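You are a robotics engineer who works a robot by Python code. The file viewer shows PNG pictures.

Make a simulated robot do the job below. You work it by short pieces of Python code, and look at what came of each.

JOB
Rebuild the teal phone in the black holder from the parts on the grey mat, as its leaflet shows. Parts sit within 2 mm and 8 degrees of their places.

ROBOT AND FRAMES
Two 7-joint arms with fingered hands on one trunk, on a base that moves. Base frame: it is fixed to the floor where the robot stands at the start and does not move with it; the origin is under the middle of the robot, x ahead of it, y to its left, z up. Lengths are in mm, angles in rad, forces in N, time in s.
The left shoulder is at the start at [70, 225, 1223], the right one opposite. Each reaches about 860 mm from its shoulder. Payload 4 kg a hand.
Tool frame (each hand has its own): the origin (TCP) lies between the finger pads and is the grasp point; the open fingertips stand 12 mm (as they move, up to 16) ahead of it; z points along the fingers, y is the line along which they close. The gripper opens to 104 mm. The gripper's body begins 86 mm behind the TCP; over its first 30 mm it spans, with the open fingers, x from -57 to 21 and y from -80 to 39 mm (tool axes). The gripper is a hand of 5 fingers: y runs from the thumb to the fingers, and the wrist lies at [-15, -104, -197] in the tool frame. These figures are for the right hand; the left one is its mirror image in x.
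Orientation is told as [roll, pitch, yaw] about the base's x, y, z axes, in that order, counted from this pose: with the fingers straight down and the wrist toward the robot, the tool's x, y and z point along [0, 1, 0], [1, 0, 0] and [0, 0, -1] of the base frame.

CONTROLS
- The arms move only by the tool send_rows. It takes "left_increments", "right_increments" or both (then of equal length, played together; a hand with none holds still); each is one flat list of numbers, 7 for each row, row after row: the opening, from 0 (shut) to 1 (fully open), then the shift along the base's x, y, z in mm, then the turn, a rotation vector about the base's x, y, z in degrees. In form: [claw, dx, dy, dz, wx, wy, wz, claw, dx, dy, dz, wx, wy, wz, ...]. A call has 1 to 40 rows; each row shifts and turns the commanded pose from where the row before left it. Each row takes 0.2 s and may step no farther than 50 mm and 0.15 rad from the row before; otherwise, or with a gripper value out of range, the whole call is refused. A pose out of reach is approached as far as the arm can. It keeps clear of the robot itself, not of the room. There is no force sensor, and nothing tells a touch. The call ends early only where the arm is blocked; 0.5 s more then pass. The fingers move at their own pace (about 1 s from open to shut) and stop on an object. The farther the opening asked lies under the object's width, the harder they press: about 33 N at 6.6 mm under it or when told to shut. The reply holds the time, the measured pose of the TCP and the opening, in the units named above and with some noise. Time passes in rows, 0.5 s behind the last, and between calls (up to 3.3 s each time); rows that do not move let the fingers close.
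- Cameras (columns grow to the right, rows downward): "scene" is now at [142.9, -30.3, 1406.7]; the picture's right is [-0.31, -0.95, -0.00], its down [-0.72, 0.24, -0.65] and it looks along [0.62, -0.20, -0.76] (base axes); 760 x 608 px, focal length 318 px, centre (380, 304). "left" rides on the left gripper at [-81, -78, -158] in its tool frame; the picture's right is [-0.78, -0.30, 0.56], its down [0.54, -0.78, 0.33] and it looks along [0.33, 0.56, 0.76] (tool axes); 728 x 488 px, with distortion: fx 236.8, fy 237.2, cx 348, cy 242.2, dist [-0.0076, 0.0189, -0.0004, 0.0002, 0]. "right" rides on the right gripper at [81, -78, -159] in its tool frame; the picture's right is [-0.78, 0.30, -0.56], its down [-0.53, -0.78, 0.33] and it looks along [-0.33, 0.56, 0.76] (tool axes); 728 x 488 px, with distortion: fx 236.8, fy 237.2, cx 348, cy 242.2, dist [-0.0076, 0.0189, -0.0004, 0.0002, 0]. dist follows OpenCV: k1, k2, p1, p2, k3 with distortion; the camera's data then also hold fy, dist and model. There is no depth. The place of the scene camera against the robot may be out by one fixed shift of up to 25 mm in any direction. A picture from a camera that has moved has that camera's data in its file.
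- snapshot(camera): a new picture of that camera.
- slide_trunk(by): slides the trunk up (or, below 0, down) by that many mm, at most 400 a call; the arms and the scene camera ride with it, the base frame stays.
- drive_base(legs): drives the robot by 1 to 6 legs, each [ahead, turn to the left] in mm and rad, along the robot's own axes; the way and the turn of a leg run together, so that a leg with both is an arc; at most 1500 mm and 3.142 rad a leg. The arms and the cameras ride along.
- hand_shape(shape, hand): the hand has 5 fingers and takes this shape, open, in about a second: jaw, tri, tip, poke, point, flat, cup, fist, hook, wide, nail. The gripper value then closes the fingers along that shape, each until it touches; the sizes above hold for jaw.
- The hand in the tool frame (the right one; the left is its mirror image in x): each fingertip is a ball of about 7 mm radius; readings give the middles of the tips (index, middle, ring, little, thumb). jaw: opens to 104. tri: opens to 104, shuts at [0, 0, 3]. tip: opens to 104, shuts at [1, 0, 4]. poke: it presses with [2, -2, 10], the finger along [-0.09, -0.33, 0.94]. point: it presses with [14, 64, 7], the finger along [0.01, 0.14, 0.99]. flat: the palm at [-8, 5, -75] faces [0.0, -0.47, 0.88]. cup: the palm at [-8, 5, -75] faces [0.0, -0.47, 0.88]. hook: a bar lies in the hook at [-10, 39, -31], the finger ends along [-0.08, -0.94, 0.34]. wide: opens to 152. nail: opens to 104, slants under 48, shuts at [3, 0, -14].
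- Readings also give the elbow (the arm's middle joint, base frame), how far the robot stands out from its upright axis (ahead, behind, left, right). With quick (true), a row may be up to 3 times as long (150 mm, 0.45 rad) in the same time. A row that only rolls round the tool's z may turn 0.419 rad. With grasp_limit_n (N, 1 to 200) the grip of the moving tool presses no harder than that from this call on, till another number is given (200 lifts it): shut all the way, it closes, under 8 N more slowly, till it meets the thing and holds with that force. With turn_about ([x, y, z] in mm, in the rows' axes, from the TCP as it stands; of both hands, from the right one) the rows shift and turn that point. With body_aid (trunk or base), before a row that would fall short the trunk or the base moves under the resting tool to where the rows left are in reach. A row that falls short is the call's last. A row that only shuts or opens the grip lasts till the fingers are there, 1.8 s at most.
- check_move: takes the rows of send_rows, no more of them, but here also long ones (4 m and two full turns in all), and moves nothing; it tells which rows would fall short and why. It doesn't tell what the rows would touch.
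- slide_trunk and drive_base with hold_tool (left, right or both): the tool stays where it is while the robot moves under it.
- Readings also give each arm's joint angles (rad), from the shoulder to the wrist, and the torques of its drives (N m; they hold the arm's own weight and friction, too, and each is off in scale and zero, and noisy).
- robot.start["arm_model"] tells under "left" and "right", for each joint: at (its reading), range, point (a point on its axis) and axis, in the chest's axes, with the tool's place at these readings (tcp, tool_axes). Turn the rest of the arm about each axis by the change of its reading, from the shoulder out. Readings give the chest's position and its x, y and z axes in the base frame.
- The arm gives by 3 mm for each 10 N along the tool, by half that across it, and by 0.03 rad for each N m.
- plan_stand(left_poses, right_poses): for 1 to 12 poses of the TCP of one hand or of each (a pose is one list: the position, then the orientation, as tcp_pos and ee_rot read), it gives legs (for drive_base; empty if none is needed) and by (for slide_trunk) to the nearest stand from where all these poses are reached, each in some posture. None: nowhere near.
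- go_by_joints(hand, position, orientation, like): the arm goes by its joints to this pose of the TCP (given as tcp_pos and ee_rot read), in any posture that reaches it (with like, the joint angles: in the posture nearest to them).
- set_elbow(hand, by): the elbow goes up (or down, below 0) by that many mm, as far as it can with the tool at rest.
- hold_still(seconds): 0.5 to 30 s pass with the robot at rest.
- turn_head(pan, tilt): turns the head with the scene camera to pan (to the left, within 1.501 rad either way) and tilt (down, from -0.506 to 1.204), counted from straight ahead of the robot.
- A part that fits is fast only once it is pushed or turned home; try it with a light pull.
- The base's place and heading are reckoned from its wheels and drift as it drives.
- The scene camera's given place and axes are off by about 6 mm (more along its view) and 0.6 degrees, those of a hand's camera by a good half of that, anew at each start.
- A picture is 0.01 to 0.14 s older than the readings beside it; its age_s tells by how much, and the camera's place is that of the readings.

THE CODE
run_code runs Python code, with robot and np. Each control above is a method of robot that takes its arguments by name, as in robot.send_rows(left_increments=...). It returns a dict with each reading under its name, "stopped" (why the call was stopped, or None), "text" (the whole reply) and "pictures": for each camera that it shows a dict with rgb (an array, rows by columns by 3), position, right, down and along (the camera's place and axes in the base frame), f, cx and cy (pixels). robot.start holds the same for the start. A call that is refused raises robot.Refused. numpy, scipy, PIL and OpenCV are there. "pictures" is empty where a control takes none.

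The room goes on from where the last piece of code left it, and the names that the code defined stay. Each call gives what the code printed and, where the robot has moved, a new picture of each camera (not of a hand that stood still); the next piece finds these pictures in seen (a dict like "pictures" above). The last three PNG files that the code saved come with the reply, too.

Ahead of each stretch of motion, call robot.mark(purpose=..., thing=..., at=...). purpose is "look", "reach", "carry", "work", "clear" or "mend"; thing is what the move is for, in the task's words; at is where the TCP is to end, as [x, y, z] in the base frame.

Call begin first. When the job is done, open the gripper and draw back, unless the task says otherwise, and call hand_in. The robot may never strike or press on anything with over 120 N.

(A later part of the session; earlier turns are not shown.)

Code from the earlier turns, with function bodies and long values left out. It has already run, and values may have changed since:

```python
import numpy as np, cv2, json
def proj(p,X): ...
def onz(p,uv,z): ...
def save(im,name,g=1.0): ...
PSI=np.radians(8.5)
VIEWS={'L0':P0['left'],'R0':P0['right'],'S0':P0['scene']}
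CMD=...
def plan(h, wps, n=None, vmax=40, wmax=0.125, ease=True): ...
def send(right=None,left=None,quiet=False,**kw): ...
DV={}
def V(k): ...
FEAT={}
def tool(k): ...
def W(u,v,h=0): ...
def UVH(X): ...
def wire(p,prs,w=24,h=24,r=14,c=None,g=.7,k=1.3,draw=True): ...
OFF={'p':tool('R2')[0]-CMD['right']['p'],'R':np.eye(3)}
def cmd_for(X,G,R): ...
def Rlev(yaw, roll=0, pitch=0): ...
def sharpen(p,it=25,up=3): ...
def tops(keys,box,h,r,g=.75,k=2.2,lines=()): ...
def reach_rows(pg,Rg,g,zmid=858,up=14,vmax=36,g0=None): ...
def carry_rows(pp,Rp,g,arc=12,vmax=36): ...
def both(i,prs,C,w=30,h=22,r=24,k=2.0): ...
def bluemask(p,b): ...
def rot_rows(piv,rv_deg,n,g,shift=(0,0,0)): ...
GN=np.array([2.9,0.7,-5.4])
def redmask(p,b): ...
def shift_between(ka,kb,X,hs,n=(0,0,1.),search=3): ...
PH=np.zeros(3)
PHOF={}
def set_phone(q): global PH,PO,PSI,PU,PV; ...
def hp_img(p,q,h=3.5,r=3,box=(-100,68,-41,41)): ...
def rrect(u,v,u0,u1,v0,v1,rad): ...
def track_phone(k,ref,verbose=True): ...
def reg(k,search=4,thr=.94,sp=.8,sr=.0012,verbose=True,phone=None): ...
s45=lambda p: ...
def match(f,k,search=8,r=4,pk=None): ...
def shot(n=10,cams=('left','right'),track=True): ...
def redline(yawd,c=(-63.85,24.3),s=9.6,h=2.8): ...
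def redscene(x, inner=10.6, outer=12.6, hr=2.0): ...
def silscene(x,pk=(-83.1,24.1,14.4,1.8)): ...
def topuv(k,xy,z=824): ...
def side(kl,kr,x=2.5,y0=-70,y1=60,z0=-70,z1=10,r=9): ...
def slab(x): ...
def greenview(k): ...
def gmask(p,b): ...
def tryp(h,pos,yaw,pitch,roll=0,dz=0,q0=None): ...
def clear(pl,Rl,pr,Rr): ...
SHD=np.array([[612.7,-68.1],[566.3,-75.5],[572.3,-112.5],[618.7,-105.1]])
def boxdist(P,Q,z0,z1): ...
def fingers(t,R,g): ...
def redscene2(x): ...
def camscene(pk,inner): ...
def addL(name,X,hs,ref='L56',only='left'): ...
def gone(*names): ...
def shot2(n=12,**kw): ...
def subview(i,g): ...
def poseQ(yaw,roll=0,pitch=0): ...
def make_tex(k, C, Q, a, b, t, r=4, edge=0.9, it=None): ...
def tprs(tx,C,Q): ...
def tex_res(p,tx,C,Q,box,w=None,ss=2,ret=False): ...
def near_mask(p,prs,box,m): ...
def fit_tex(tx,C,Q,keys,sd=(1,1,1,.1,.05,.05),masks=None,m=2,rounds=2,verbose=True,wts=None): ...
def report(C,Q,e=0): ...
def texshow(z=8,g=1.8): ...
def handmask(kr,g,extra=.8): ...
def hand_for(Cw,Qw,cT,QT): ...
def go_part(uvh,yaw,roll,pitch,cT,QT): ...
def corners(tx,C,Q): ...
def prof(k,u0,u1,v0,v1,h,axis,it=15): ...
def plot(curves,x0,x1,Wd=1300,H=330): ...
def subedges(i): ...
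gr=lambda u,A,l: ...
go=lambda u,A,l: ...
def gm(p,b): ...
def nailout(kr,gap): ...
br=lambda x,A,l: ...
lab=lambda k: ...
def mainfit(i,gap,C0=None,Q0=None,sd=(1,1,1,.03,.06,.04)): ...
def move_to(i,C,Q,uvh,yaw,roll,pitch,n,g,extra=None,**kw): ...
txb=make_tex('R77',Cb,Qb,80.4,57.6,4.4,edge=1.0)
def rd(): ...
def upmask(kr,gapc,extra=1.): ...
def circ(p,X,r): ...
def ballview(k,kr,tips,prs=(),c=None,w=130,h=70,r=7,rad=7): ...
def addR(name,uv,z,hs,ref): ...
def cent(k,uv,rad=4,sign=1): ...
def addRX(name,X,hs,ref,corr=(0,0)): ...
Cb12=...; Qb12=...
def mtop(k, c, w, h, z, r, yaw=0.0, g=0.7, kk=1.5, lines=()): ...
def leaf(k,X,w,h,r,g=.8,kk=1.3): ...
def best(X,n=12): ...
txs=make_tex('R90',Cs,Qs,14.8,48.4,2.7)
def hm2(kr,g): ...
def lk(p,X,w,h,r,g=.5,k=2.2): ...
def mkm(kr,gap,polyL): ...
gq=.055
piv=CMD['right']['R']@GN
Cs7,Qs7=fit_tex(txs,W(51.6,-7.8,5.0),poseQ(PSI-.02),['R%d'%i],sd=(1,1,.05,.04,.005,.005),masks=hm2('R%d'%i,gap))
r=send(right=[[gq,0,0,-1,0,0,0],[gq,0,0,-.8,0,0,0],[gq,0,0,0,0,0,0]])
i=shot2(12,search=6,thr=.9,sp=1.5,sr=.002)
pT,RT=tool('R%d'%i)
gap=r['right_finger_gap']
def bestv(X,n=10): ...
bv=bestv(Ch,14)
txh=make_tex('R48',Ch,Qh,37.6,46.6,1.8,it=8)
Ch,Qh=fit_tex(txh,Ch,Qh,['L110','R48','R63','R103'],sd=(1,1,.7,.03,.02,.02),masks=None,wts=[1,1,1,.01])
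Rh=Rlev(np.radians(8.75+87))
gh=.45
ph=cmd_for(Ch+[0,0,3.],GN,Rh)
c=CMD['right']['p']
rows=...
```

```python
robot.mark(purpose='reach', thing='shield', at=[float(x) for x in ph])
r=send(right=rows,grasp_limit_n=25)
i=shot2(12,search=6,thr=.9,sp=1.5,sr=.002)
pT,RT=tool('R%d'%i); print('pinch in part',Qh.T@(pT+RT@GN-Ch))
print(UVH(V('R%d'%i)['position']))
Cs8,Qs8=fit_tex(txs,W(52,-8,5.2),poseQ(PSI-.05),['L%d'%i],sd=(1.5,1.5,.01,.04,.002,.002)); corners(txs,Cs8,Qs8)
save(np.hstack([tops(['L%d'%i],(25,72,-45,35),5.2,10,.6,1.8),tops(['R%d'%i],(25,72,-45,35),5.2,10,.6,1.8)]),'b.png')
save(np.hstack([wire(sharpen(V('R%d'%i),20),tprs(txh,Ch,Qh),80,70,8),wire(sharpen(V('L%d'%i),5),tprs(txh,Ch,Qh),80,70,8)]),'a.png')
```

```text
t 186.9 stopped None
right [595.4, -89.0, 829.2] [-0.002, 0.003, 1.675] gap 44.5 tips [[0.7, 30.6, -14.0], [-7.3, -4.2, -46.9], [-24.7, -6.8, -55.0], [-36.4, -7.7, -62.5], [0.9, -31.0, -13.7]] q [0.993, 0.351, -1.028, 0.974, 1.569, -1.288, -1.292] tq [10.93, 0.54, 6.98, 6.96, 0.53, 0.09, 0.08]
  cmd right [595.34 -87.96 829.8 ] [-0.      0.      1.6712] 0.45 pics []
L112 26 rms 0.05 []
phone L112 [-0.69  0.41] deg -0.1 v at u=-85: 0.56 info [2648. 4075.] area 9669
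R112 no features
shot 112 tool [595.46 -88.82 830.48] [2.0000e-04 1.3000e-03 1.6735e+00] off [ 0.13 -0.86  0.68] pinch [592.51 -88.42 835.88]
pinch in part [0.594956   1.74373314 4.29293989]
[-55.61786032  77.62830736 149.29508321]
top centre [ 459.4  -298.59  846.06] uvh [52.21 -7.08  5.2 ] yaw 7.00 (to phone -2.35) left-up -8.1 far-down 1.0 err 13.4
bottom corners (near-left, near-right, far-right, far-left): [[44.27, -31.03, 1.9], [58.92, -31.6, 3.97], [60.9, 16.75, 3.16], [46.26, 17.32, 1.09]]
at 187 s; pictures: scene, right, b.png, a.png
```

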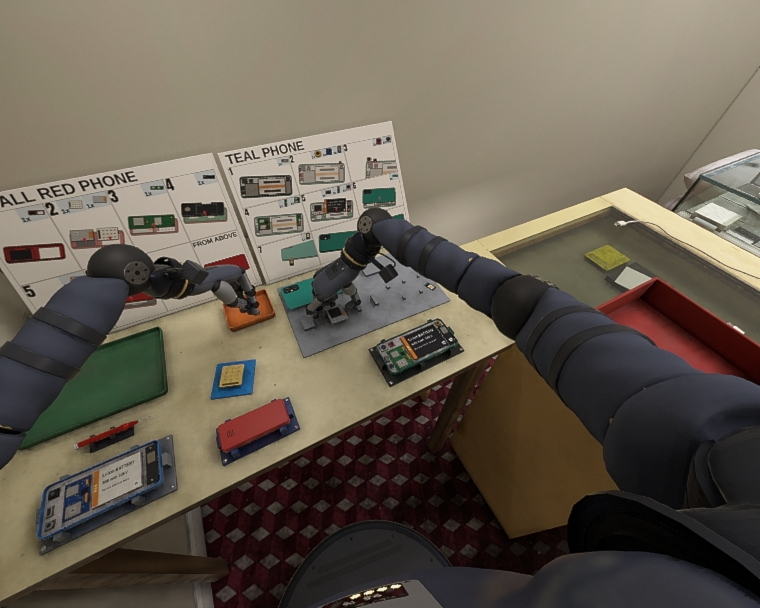

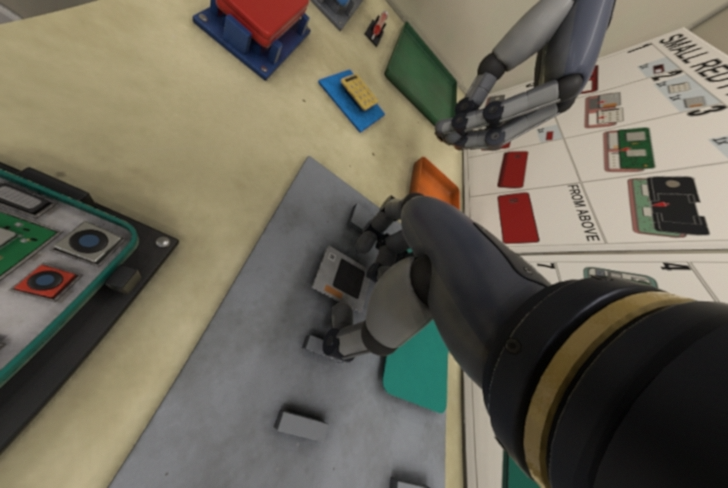

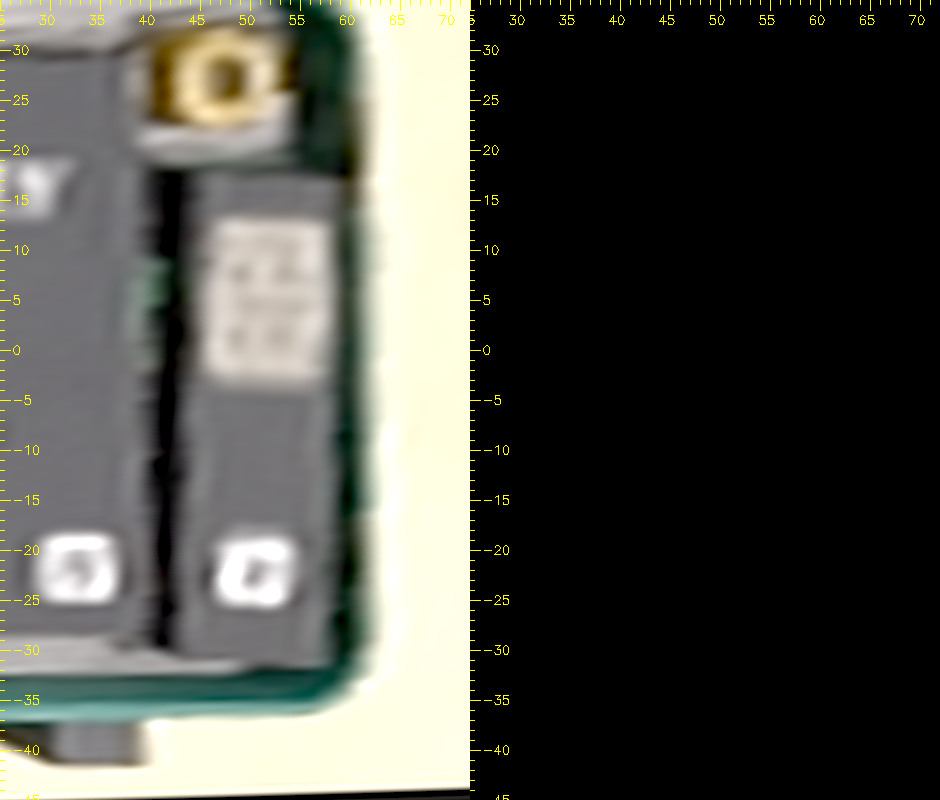

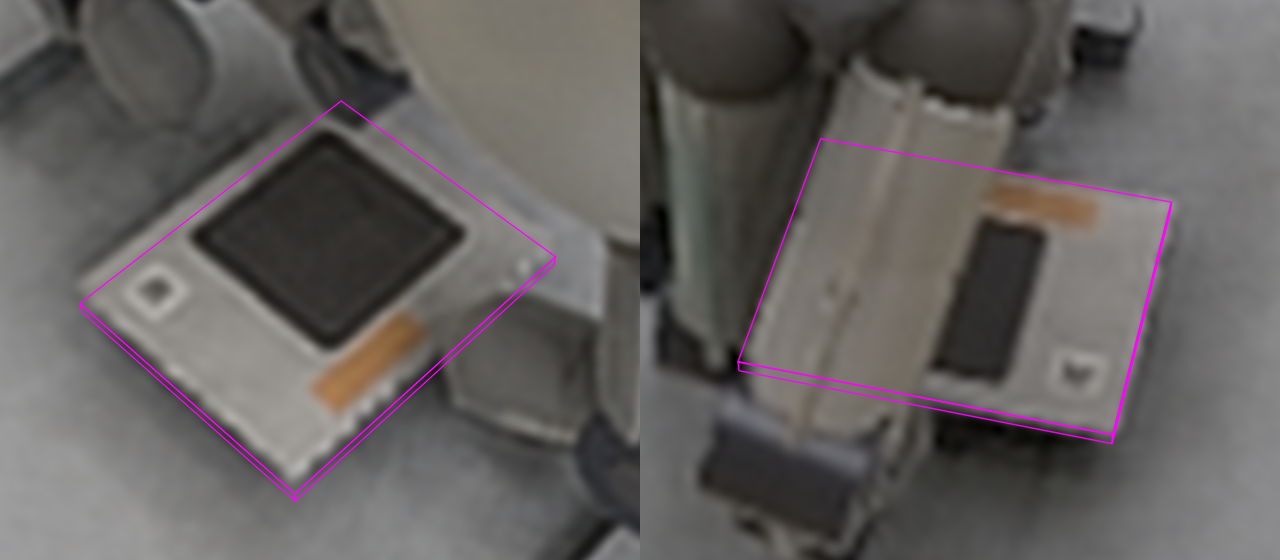

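```python
for n_ in('shQR','shB','shO'): FEAT[n_]['static']=True
addRX('hs1r',FEAT['hs1_2']['X'],4,'R103'); addRX('silv',W(-82,23.8,4.3),5,'R103'); addRX('redc',W(-63.5,23.8,4.3),4.5,'R103')
for n_ in('hs1r','silv','redc','shQR','shB','shO','dirt1','isl'): print(n_, match(FEAT[n_],'R112',6))
reg('R112',search=6,thr=.85,sp=2,sr=.002); pT,RT=tool('R112'); print(pT-CMD['right']['p'],'pinch in part',Qh.T@(pT+RT@GN-Ch))
save(np.hstack([wire(sharpen(V('R112'),20),tprs(txh,Ch,Qh),80,70,8),mtop('R112',(600,-150),110,100,829.8,5.6,np.radians(9))]),'a.png')
save(np.hstack([mtop('R103',(600,-150),110,100,829.8,5.6,np.radians(9)),mtop('L112',(600,-150),110,100,829.8,5.6,np.radians(9))]),'b.png')
```

```text
hs1r (array([163.58468868, 241.01289176]), 0.8638349771499634, array([-2.23361012, -0.63964944]))
silv (array([ 88.38410743, 241.16206748]), 0.942901611328125, array([-1.77089119, -0.56404332]))
redc (array([ 46.35185468, 278.59892763]), 0.8806682825088501, array([-1.95770505, -0.6572001 ]))
shQR (array([332.10184925, 256.25362275]), 0.9234493970870972, array([-2.53991859, -1.29614974]))
shB (array([350.06906018, 279.70458233]), 0.9484273791313171, array([-2.53314755, -1.87589507]))
shO (array([334.89529309, 291.27847501]), 0.8707460761070251, array([-2.42065183, -1.83731032]))
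dirt1 (array([327.42892637, 220.88360832]), 0.5962978005409241, array([-2.98551196, -1.19247922]))
isl None
R112 6 rms 0.32 [('silv', [0.8, -0.4])]
[-1.0258717  -2.65392865 -0.65410059] pinch in part [-0.80741238  0.14983612  2.94815682]
at 187 s; pictures: a.png, b.png
```

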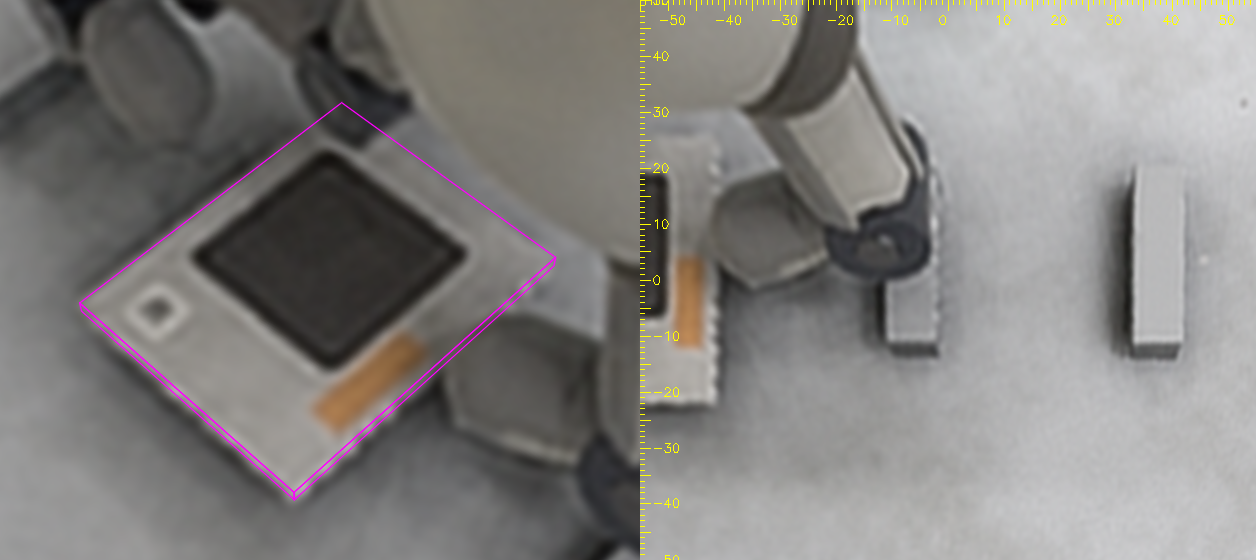

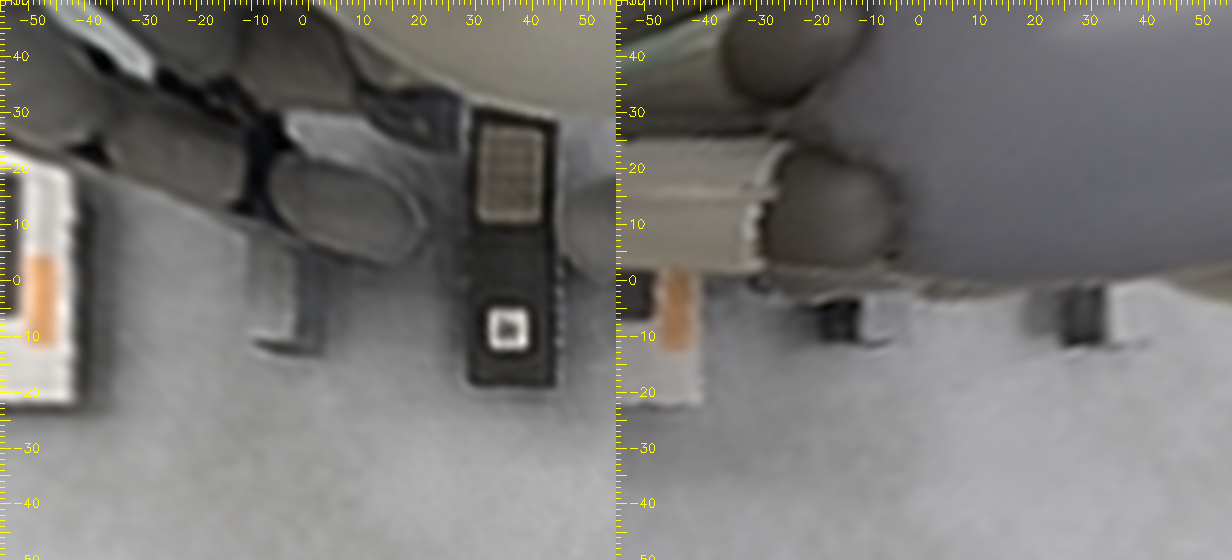

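```python
addRX('hs1r',FEAT['hs1_2']['X'],4,'R112'); addRX('silv',W(-82,23.8,4.3),6,'R112'); addRX('redc',W(-63.5,23.8,4.3),5,'R112')
exm=np.array([np.sin(np.radians(9)),-np.cos(np.radians(9)),0]); eym=np.array([np.cos(np.radians(9)),np.sin(np.radians(9)),0])
addRX('risS',np.array([600,-150,829.8])+exm*37+eym*-10,7,'R112'); addRX('risS2',np.array([600,-150,829.8])+exm*37+eym*19,7,'R112')
addRX('matNLr',onz(V('R112'),np.array([[309.,158]]),821.4)[0],8,'R112')
p1=CMD['right']['p']+[0,-.1,-4.4]
r=send(right=plan('right',[(p1,None,gh)],n=3))
i=shot2(12,search=6,thr=.88,sp=2,sr=.002)
pT,RT=tool('R%d'%i); print('pinch in part',Qh.T@(pT+RT@GN-Ch))
save(np.hstack([wire(sharpen(V('R%d'%i),20),tprs(txh,Ch,Qh),80,70,8),wire(sharpen(V('L%d'%i),5),tprs(txh,Ch,Qh),80,70,8)]),'a.png')
```

```text
t 187.9 stopped None
right [594.5, -88.4, 826.4] [-0.004, 0.003, 1.675] gap 44.5 tips [[0.7, 30.6, -14.0], [-7.3, -4.2, -46.9], [-24.7, -6.8, -55.0], [-36.4, -7.7, -62.5], [0.9, -31.0, -13.7]] q [0.988, 0.347, -1.028, 0.967, 1.567, -1.283, -1.3] tq [10.82, 0.59, 6.93, 6.86, 0.56, 0.13, 0.09]
  cmd right [595.34 -88.06 825.4 ] [-0.      0.      1.6712] 0.45 pics []
L113 26 rms 0.05 []
phone L113 [-0.68  0.39] deg -0.13 v at u=-85: 0.58 info [2552. 3981.] area 9535
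R113 7 rms 0.14 []
shot 113 tool [593.83 -90.24 824.9 ] [-8.0000e-04  3.4000e-03  1.6741e+00] off [-1.5  -2.18 -0.49] pinch [590.87 -89.83 830.3 ]
pinch in part [-1.23353379  0.62902773 -1.2956726 ]
at 188 s; pictures: scene, right, a.png
```

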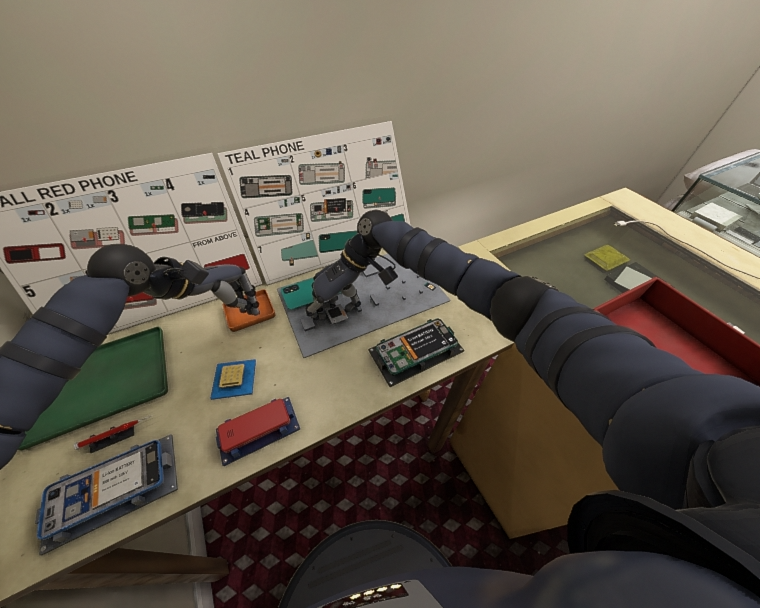

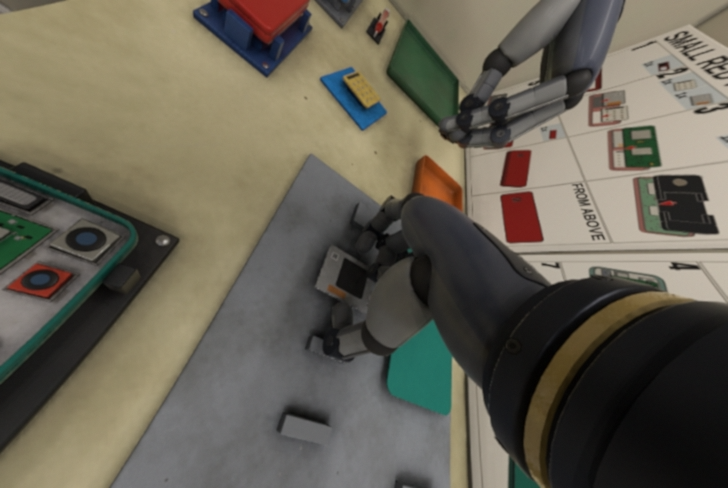

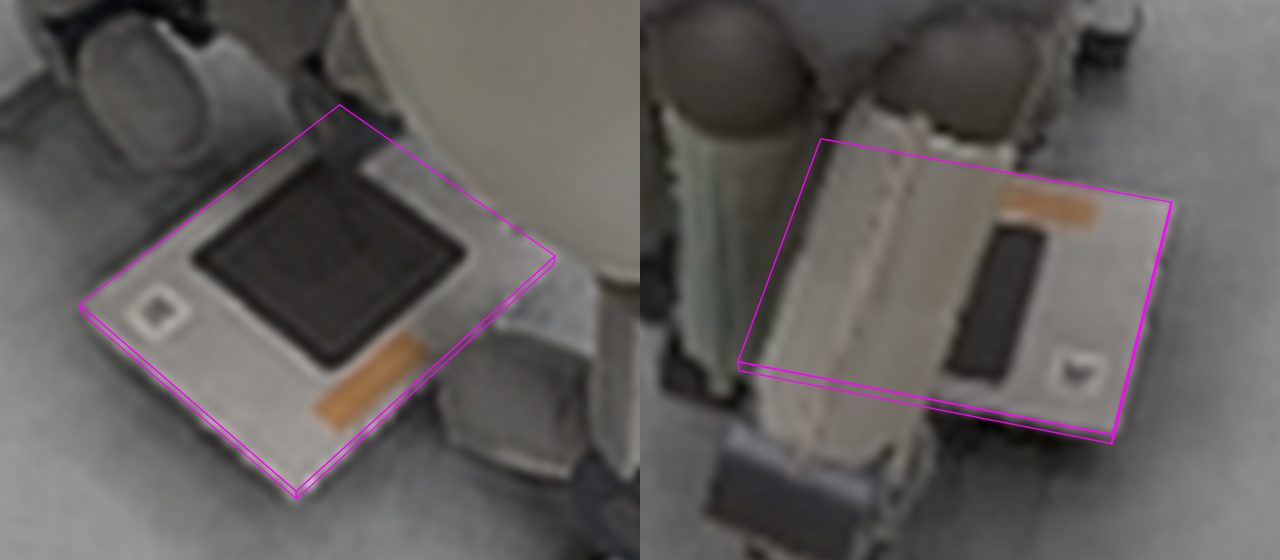

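```python
gone('shQR','shB','shO'); gh=.28
rows=[[.41,0.4,-.3,-.3,0,0,0],[.375,0,0,0,0,0,0],[.345,0,0,0,0,0,0],[.313,0,0,0,0,0,0],[gh,0,0,0,0,0,0]]
r=send(right=rows,grasp_limit_n=4)
i=shot2(12,search=6,thr=.88,sp=2,sr=.002)
pT,RT=tool('R%d'%i); gap=r['right_finger_gap']
Ch2,Qh2=fit_tex(txh,Ch,Qh,['L%d'%i,'R%d'%i],sd=(1,1,1,.05,.05,.05),masks=handmask('R%d'%i,gap))
print('pinch in part',Qh2.T@(pT+RT@GN-Ch2))
save(np.hstack([wire(sharpen(V('R%d'%i),20),tprs(txh,Ch2,Qh2),80,70,8),wire(sharpen(V('L%d'%i),5),tprs(txh,Ch2,Qh2),80,70,8)]),'a.png')
```

```text
t 190.2 stopped None
right [595.2, -87.8, 826.2] [-0.004, 0.003, 1.675] gap 32.4 tips [[1.9, 23.4, -13.8], [-8.2, -4.3, -52.2], [-25.0, -8.2, -60.3], [-36.1, -8.3, -65.5], [1.1, -25.6, -15.2]] q [0.99, 0.344, -1.026, 0.96, 1.567, -1.283, -1.304] tq [10.64, 0.94, 6.45, 5.93, 0.47, -0.02, 0.05]
  cmd right [595.74 -88.36 825.1 ] [-0.      0.      1.6712] 0.28 pics []
L114 26 rms 0.06 []
phone L114 [-0.69  0.37] deg -0.15 v at u=-85: 0.60 info [2416. 3781.] area 9055
R114 5 rms 0.07 []
shot 114 tool [594.84 -90.47 825.47] [-7.0000e-04  3.3000e-03  1.6739e+00] off [-0.9  -2.1   0.37] pinch [591.87 -90.05 830.86]
top centre [591.68 -90.27 831.63] uvh [-132.    157.19   -9.24] yaw 8.40 (to phone -0.89) left-up 1.8 far-down 1.2 err 4.4
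pinch in part [ 0.23871278  0.16688633 -0.76535587]
at 190 s; pictures: scene, right, a.png
```

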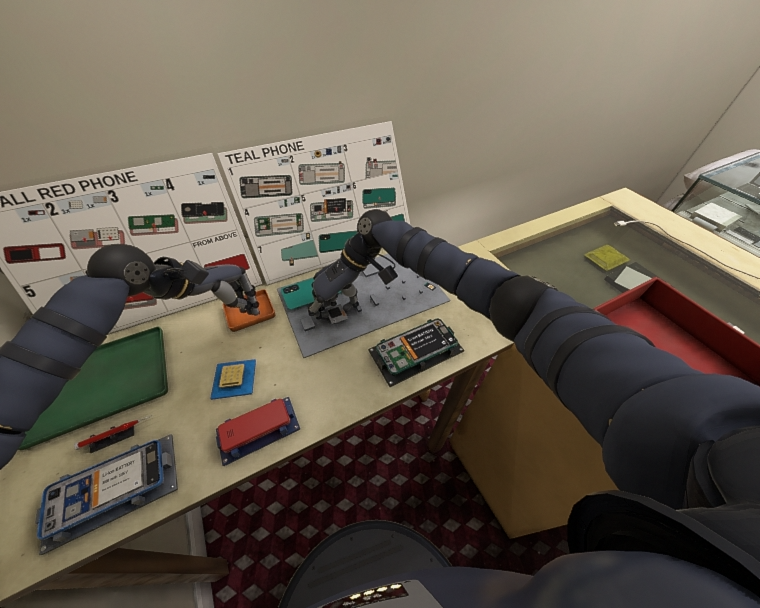

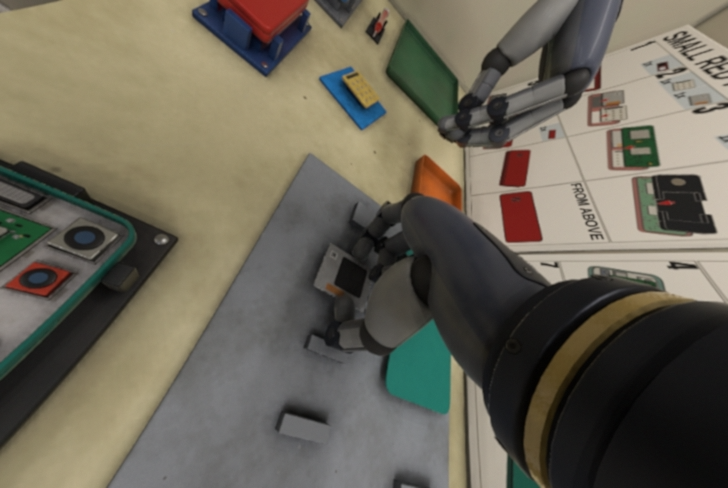

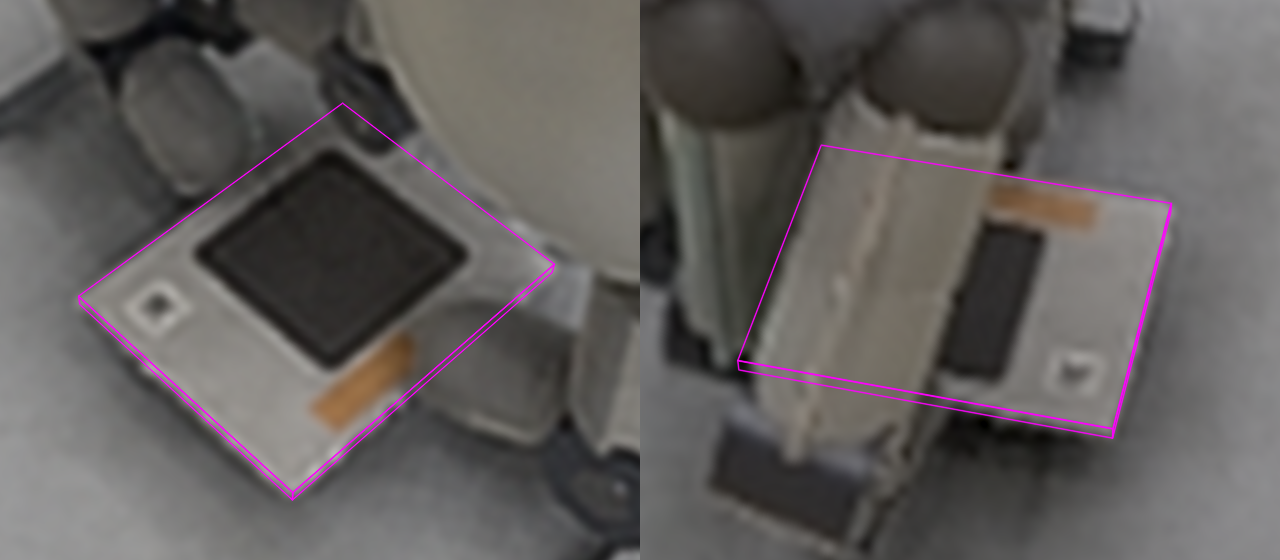

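```python
p1=CMD['right']['p']+[0,0,10]
robot.mark(purpose='carry', thing='shield', at=[float(x) for x in p1])
r=send(right=plan('right',[(p1,None,gh)],n=3))
i=shot2(12,search=6,thr=.88,sp=2,sr=.002)
pT,RT=tool('R%d'%i); gap=r['right_finger_gap']
Ch3,Qh3=fit_tex(txh,Ch2+[0,0,9.5],Qh2,['L%d'%i,'R%d'%i],sd=(1,1,2,.05,.08,.08),masks=handmask('R%d'%i,gap))
print('pinch in part',Qh3.T@(pT+RT@GN-Ch3)); cT=RT.T@(Ch3-pT); QT=RT.T@Qh3
save(np.hstack([wire(sharpen(V('R%d'%i),20),tprs(txh,Ch3,Qh3),80,70,8),wire(sharpen(V('L%d'%i),5),tprs(txh,Ch3,Qh3),80,70,8)]),'a.png')
```

```text
t 191.2 stopped None
right [596.5, -89.6, 835.4] [-0.004, 0.003, 1.675] gap 32.3 tips [[2.6, 22.7, -13.3], [-7.4, -2.9, -55.7], [-24.2, -5.8, -62.3], [-36.6, -6.1, -68.0], [1.1, -25.6, -15.2]] q [0.998, 0.354, -1.023, 0.984, 1.567, -1.297, -1.283] tq [11.32, 0.73, 7.54, 6.32, 0.65, -0.05, 0.01]
  cmd right [595.74 -88.36 835.1 ] [-0.      0.      1.6712] 0.28 pics []
L115 26 rms 0.05 []
phone L115 [-0.67  0.42] deg -0.12 v at u=-85: 0.59 info [2569. 3999.] area 9540
R115 6 rms 0.04 []
shot 115 tool [594.89 -91.13 834.75] [-1.0000e-03  2.8000e-03  1.6737e+00] off [-0.85 -2.77 -0.35] pinch [591.93 -90.72 840.14]
top centre [591.55 -90.68 840.7 ] uvh [-131.54  157.04   -0.16] yaw 8.40 (to phone -0.93) left-up 0.8 far-down -0.8 err 4.3
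pinch in part [ 0.35742506 -0.10430251 -0.56548744]
at 191 s; pictures: scene, right, a.png
```

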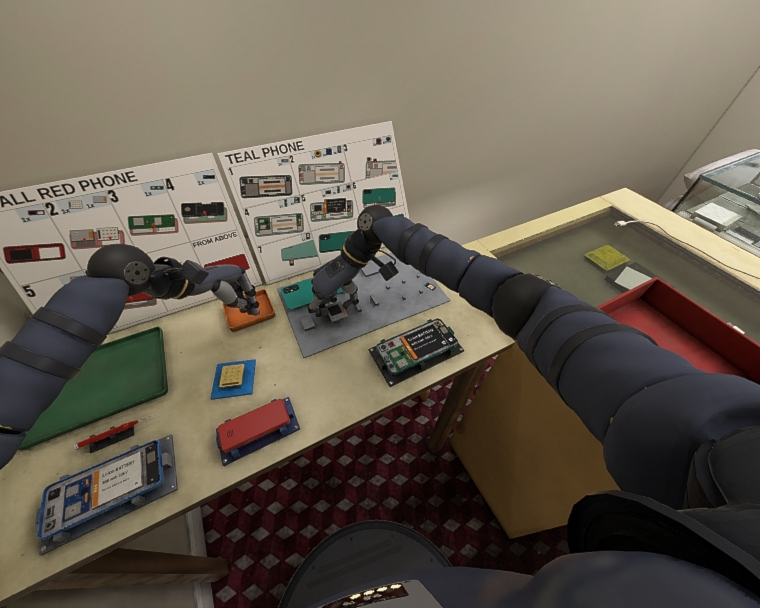

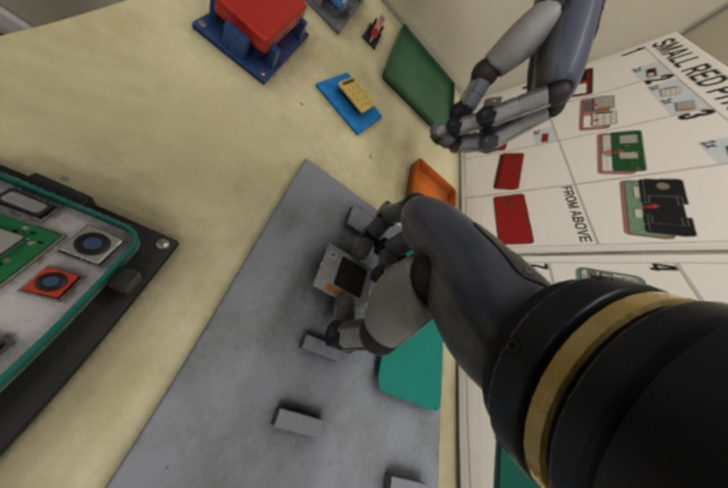

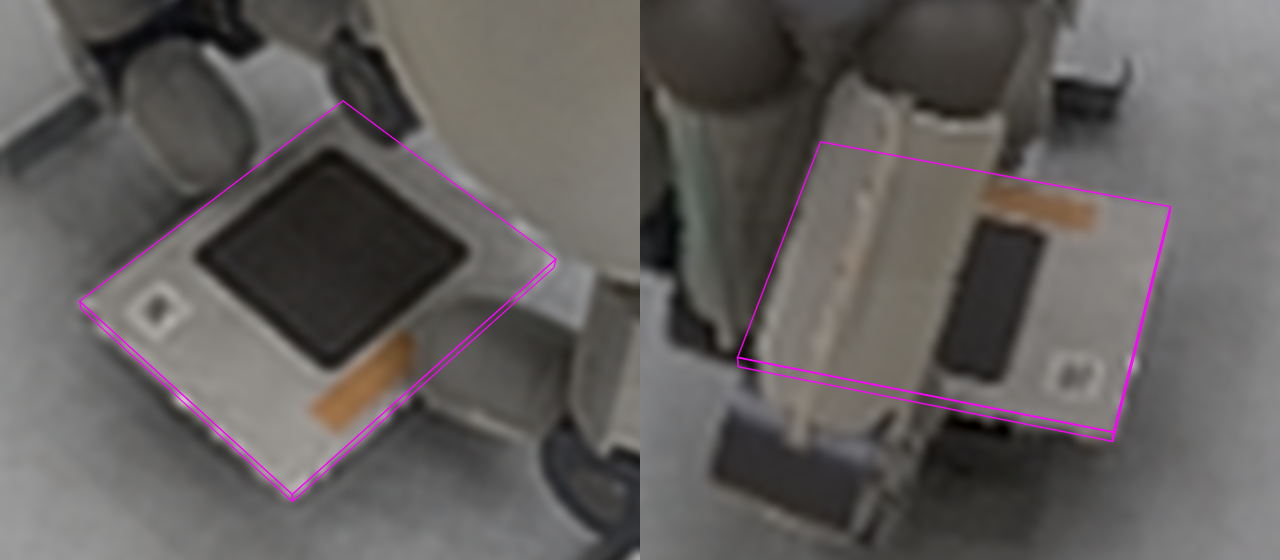

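```python
FEAT['canQ']['static']=False
save(np.hstack([tops(['L112'],(20,50,-35,-10),4.3,14,.7,1.5),tops(['R100'],(20,50,-35,-10),4.3,14,.7,1.5),tops(['R107'],(20,50,-35,-10),4.3,14,.7,1.5)]),'b.png')
OFF['p']=np.array([-0.3,-2.1,-0.6]); OFF['R']=np.eye(3)
p2,R2=go_part((-62.9,-10.1,10.5),0,0,0,cT,QT); c=CMD['right']['p']
rows=plan('right',[(c+[-15,-10,18],None,gh),(p2+[28,18,18],R2,gh),(p2+[2,1,8],R2,gh),(p2,R2,gh)],vmax=24)
print(len(rows),np.round(c+np.cumsum(rows[:,1:4],0),1))
robot.mark(purpose='carry', thing='shield', at=[float(x) for x in p2])
r=send(right=rows)
i=shot2(12,search=6,thr=.88,sp=1.5,sr=.002)
pT,RT=tool('R%d'%i); gap=r['right_finger_gap']; print('pred',UVH(pT+RT@cT))
Ch4,Qh4=fit_tex(txh,pT+RT@cT,RT@QT,['L%d'%i,'R%d'%i],sd=(1,1,1,.04,.05,.05),masks=handmask('R%d'%i,gap)); corners(txh,Ch4,Qh4)
save(np.hstack([wire(sharpen(V('R%d'%i),20),tprs(txh,Ch4,Qh4),90,80,7),wire(sharpen(V('L%d'%i),5),tprs(txh,Ch4,Qh4),90,80,7)]),'a.png')
```

```text
15 [[ 593.5  -89.9  839.3]
 [ 589.7  -92.5  845.4]
 [ 583.8  -96.3  851.5]
 [ 575.2 -101.9  854.6]
 [ 562.2 -109.9  857.1]
 [ 545.2 -120.1  859.4]
 [ 525.6 -131.8  861.3]
 [ 505.5 -143.8  862.8]
 [ 486.8 -155.   863.6]
 [ 471.6 -164.4  864. ]
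 [ 459.2 -172.5  862.6]
 [ 449.  -179.3  858.7]
 [ 443.7 -182.7  854.5]
 [ 441.8 -183.7  850. ]
 [ 441.3 -183.9  846. ]]
t 194.5 stopped None
right [440.4, -184.2, 846.8] [0.01, 0.016, 1.69] gap 32.3 tips [[2.6, 22.7, -13.3], [-7.4, -2.9, -55.7], [-25.0, -4.9, -61.9], [-36.6, -6.1, -68.0], [2.0, -24.8, -15.6]] q [0.712, 0.888, -0.965, 1.747, 1.616, -1.227, -1.089] tq [6.81, 4.58, 8.77, 5.62, 0.47, 0.23, -0.02]
  cmd right [ 441.33 -183.9   845.98] [0.0119 0.0171 1.69  ] 0.28 pics []
L116 29 rms 0.05 []
phone L116 [-0.62  0.55] deg 0.07 v at u=-85: 0.46 info [263. 485.] area 1122
R116 1 rms 0.01 []
shot 116 tool [ 440.58 -187.25  844.54] [0.0153 0.0145 1.6911] off [-0.75 -3.35 -1.44] pinch [ 437.69 -186.82  849.97]
pred [-61.79971329 -10.67101228   9.67252694]
top centre [ 436.99 -187.26  851.16] uvh [-61.37 -11.08  10.3 ] yaw 9.48 (to phone -0.03) left-up 0.7 far-down 0.1 err 9.9
bottom corners (near-left, near-right, far-right, far-left): [[-80.2, -34.37, 8.75], [-42.6, -34.39, 8.29], [-42.58, 12.21, 8.24], [-80.18, 12.23, 8.71]]
at 195 s; pictures: scene, right, b.png, a.png
```

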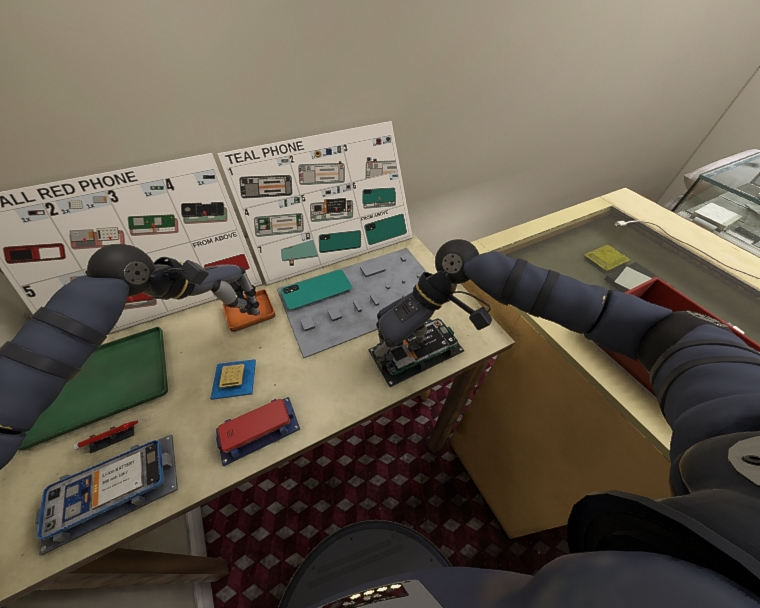

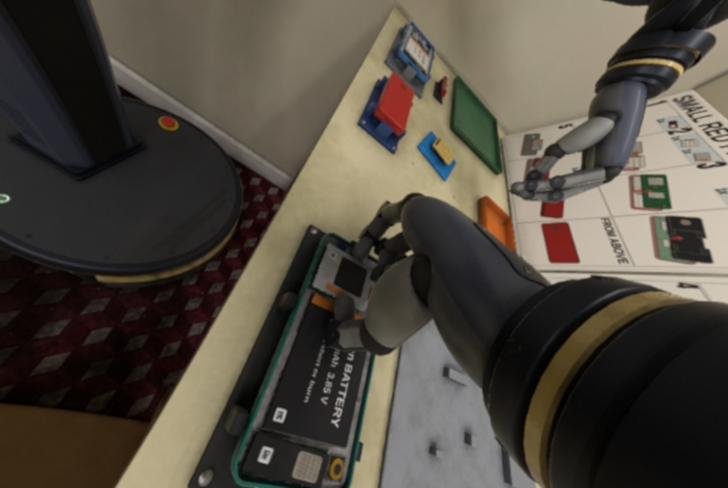

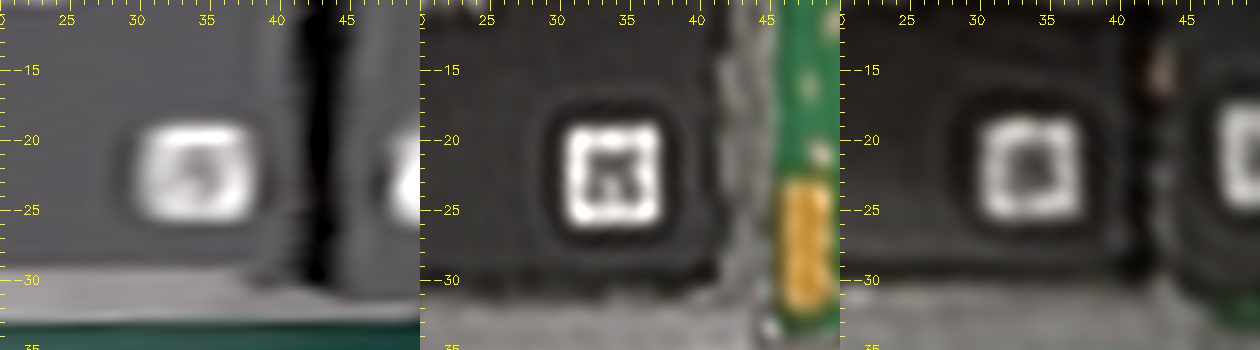

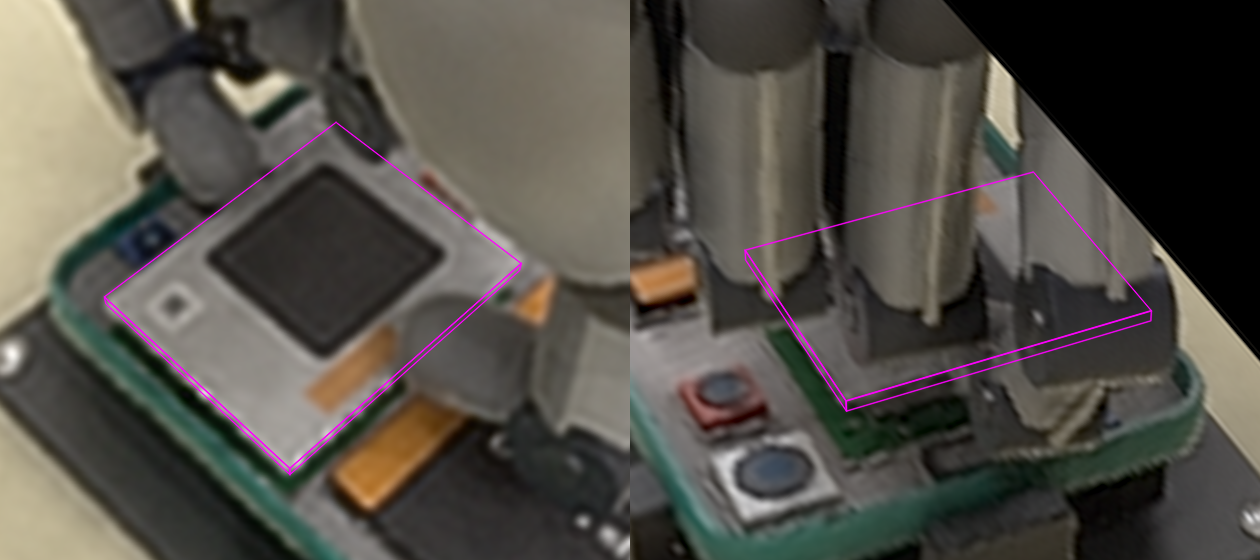

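```python
for n_ in('canQ','usb','subG'): FEAT[n_]['static']=True
ph_=PH.copy(); set_phone(PHOF['L100'])
reg('R100',search=6,thr=.88,sp=1.5,sr=.002)
Cb_,Qb_=fit_tex(txb,Cb12,Qb12,['L102','R100'],sd=(1,1,.5,.03,.01,.01),masks=lambda p,b:(handmask('R100',24.3)(p,b) if p['cam']=='right' else np.ones((b[3]-b[1],b[2]-b[0]))))
for n_ in('canQ','usb','subG'): FEAT[n_]['static']=False
set_phone(PHOF['L112']); print(PHOF['L100'],PHOF['L102'],PHOF['L112'])
Cb_,Qb_=fit_tex(txb,Cb_,Qb_,['L112'],sd=(1,1,.001,.03,.0005,.0005))
# marks from the left picture L112 (hand-free), matched in the right one
def addX(name,X,hs,ref):
    X=np.array(X,float); FEAT[name]=dict(ref=ref,X=X,hs=hs,n=np.array([0,0,1.]),obs={ref:proj(V(ref),X)[0],'x':None},q={},static=True,only='right')
hb=UVH(Cb_)[2]
addX('batQ',W(33.9,-22.4,hb),5.5,'L112'); addX('batT1',W(25,15,hb),8,'L112'); addX('batT2',W(15,-4,hb),9,'L112'); addX('batT3',W(-8,-9,hb),6,'L112'); addX('batO',W(-33,-26,hb),5,'L112')
for n_ in('batQ','batT1','batT2','batT3','batO','hsNL'): print(n_,match(FEAT[n_],'R116',6))
reg('R116',search=6,thr=.8,sp=2,sr=.002)
pT,RT=tool('R116'); print('off',pT-CMD['right']['p'],'pred',UVH(pT+RT@cT))
Ch4,Qh4=fit_tex(txh,pT+RT@cT,RT@QT,['L116','R116'],sd=(1,1,.5,.04,.02,.02),masks=handmask('R116',gap),wts=[.3,1]); corners(txh,Ch4,Qh4)
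Cs8,Qs8=fit_tex(txs,W(52,-7.5,5.),poseQ(PSI-.04),['L112','R116'],sd=(1.5,1.5,1,.04,.02,.02)); corners(txs,Cs8,Qs8)
save(np.hstack([tops(['L112'],(25,72,-45,35),5.0,10,.6,1.8),tops(['R116'],(25,72,-45,35),5.0,10,.6,1.8)]),'b.png')
```

```text
R100 7 rms 0.38 [('hsNL', [-0.6, 0.0]), ('subG', [0.1, -0.7]), ('matNLr', [1.0, 0.4])]
top centre [ 457.75 -246.19  845.02] uvh [ 0.06 -0.4   4.16] yaw 9.66 (to phone 0.19) left-up -0.1 far-down -0.0 err 7.4
[-5.06828668e-01  6.16897337e-01  4.68616592e-04] [-0.50338158  0.64685723  0.00104115] [-0.68844537  0.41165624 -0.00170525]
top centre [ 457.42 -246.14  845.02] uvh [ 0.14 -0.51  4.16] yaw 9.85 (to phone 0.50) left-up -0.3 far-down -0.0 err 7.6
batQ (array([280.01696375, 413.5317132 ]), 0.9808470606803894, array([-0.22444233,  0.08379179]))
batT1 (array([336.4111961 , 412.00866079]), 0.9882488250732422, array([0.10772281, 0.26510883]))
batT2 (array([317.27708121, 386.36289694]), 0.9705114364624023, array([0.1305371 , 0.21539856]))
batT3 None
batO (array([313.31131337, 303.29804198]), 0.9422960877418518, array([0.62110351, 0.87073859]))
hsNL (array([314.66990491, 230.12385433]), 0.9703669548034668, array([0.04643123, 0.39857646]))
R116 6 rms 2.92 [('batT3', [3.0, -9.6]), ('batO', [1.1, 0.1])]
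off [-0.75758624 -3.28237591 -1.15570818] pred [-61.77817912 -10.69994964   9.9558715 ]
top centre [ 437.12 -187.11  851.38] uvh [-61.41 -10.96  10.52] yaw 9.25 (to phone -0.10) left-up 0.5 far-down -1.3 err 4.3
bottom corners (near-left, near-right, far-right, far-left): [[-80.26, -34.18, 8.37], [-42.67, -34.24, 8.02], [-42.59, 12.35, 9.07], [-80.18, 12.4, 9.42]]
top centre [ 459.13 -298.77  845.31] uvh [52.34 -7.38  4.45] yaw 6.89 (to phone -2.46) left-up -0.0 far-down 0.2 err 8.4
bottom corners (near-left, near-right, far-right, far-left): [[43.92, -31.25, 1.81], [58.7, -31.88, 1.82], [60.78, 16.48, 1.69], [45.99, 17.11, 1.68]]
at 195 s; pictures: b.png
```

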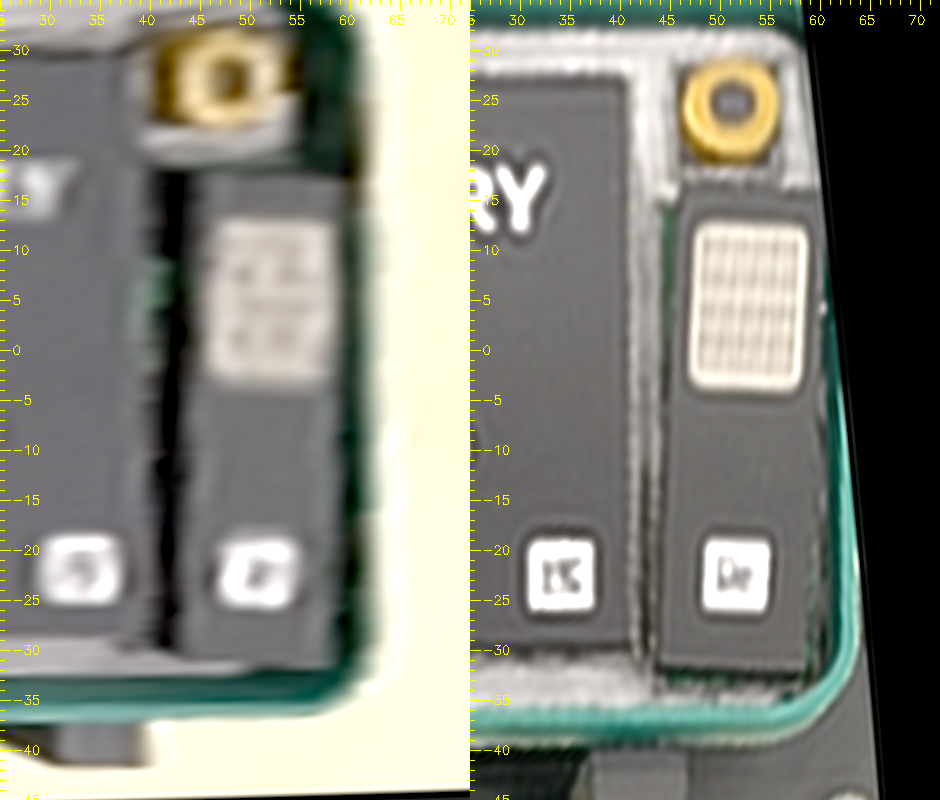

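```python
FEAT['batT3']['static']=False; FEAT['batO']['static']=False
addRX('batQ2',W(33.9,-22.4,hb),5.5,'R116'); addRX('spkQ2',W(51.5,-22.4,4.45),5.5,'R116'); addRX('mot2',W(50.8,25.2,3),7,'R116')
Cm=W(-61.5,-10.85,10.3); Qm=poseQ(PSI-.002,np.radians(.5),np.radians(-.6)); cT=RT.T@(Cm-pT); QT=RT.T@Qm
r=move_to(116,Cm,Qm,(-62.9,-10.1,5.0),0,0,0,4,gh)
i=shot2(12,search=6,thr=.85,sp=2,sr=.002)
pT,RT=tool('R%d'%i); gap=r['right_finger_gap']; print('pred',UVH(pT+RT@cT))
Ch5,Qh5=fit_tex(txh,pT+RT@cT,RT@QT,['L%d'%i,'R%d'%i],sd=(1,1,.5,.04,.02,.02),masks=handmask('R%d'%i,gap),wts=[.3,1]); corners(txh,Ch5,Qh5)
save(np.hstack([wire(sharpen(V('R%d'%i),20),tprs(txh,Ch5,Qh5),90,80,7),wire(sharpen(V('L%d'%i),5),tprs(txh,Ch5,Qh5),90,80,7)]),'a.png')
```

```text
t 195.6 stopped None
right [441.9, -183.3, 839.5] [0.016, 0.023, 1.692] gap 32.3 tips [[2.6, 22.7, -13.3], [-7.4, -2.9, -55.7], [-25.0, -4.9, -61.9], [-36.6, -6.1, -68.0], [2.0, -24.8, -15.6]] q [0.712, 0.876, -0.974, 1.737, 1.602, -1.225, -1.087] tq [6.51, 4.25, 8.54, 6.26, 0.48, 0.21, 0.02]
  cmd right [ 441.79 -182.46  840.65] [0.022  0.0263 1.6922] 0.28 pics []
L117 29 rms 0.09 []
phone L117 [-0.69  0.63] deg 0.06 v at u=-85: 0.54 info [111. 238.] area 645
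R117 6 rms 0.2 []
shot 117 tool [ 441.35 -185.94  839.37] [0.0184 0.0234 1.6927] off [-0.43 -3.48 -1.27] pinch [ 438.47 -185.46  844.81]
pred [-62.6760177   -9.90198202   4.86026409]
top centre [ 437.95 -185.69  845.77] uvh [-62.7   -9.95   4.9 ] yaw 8.91 (to phone -0.59) left-up 0.3 far-down 0.2 err 4.2
bottom corners (near-left, near-right, far-right, far-left): [[-81.75, -33.06, 3.26], [-44.15, -33.45, 3.08], [-43.66, 13.14, 2.95], [-81.26, 13.53, 3.12]]
at 196 s; pictures: scene, right, a.png
```

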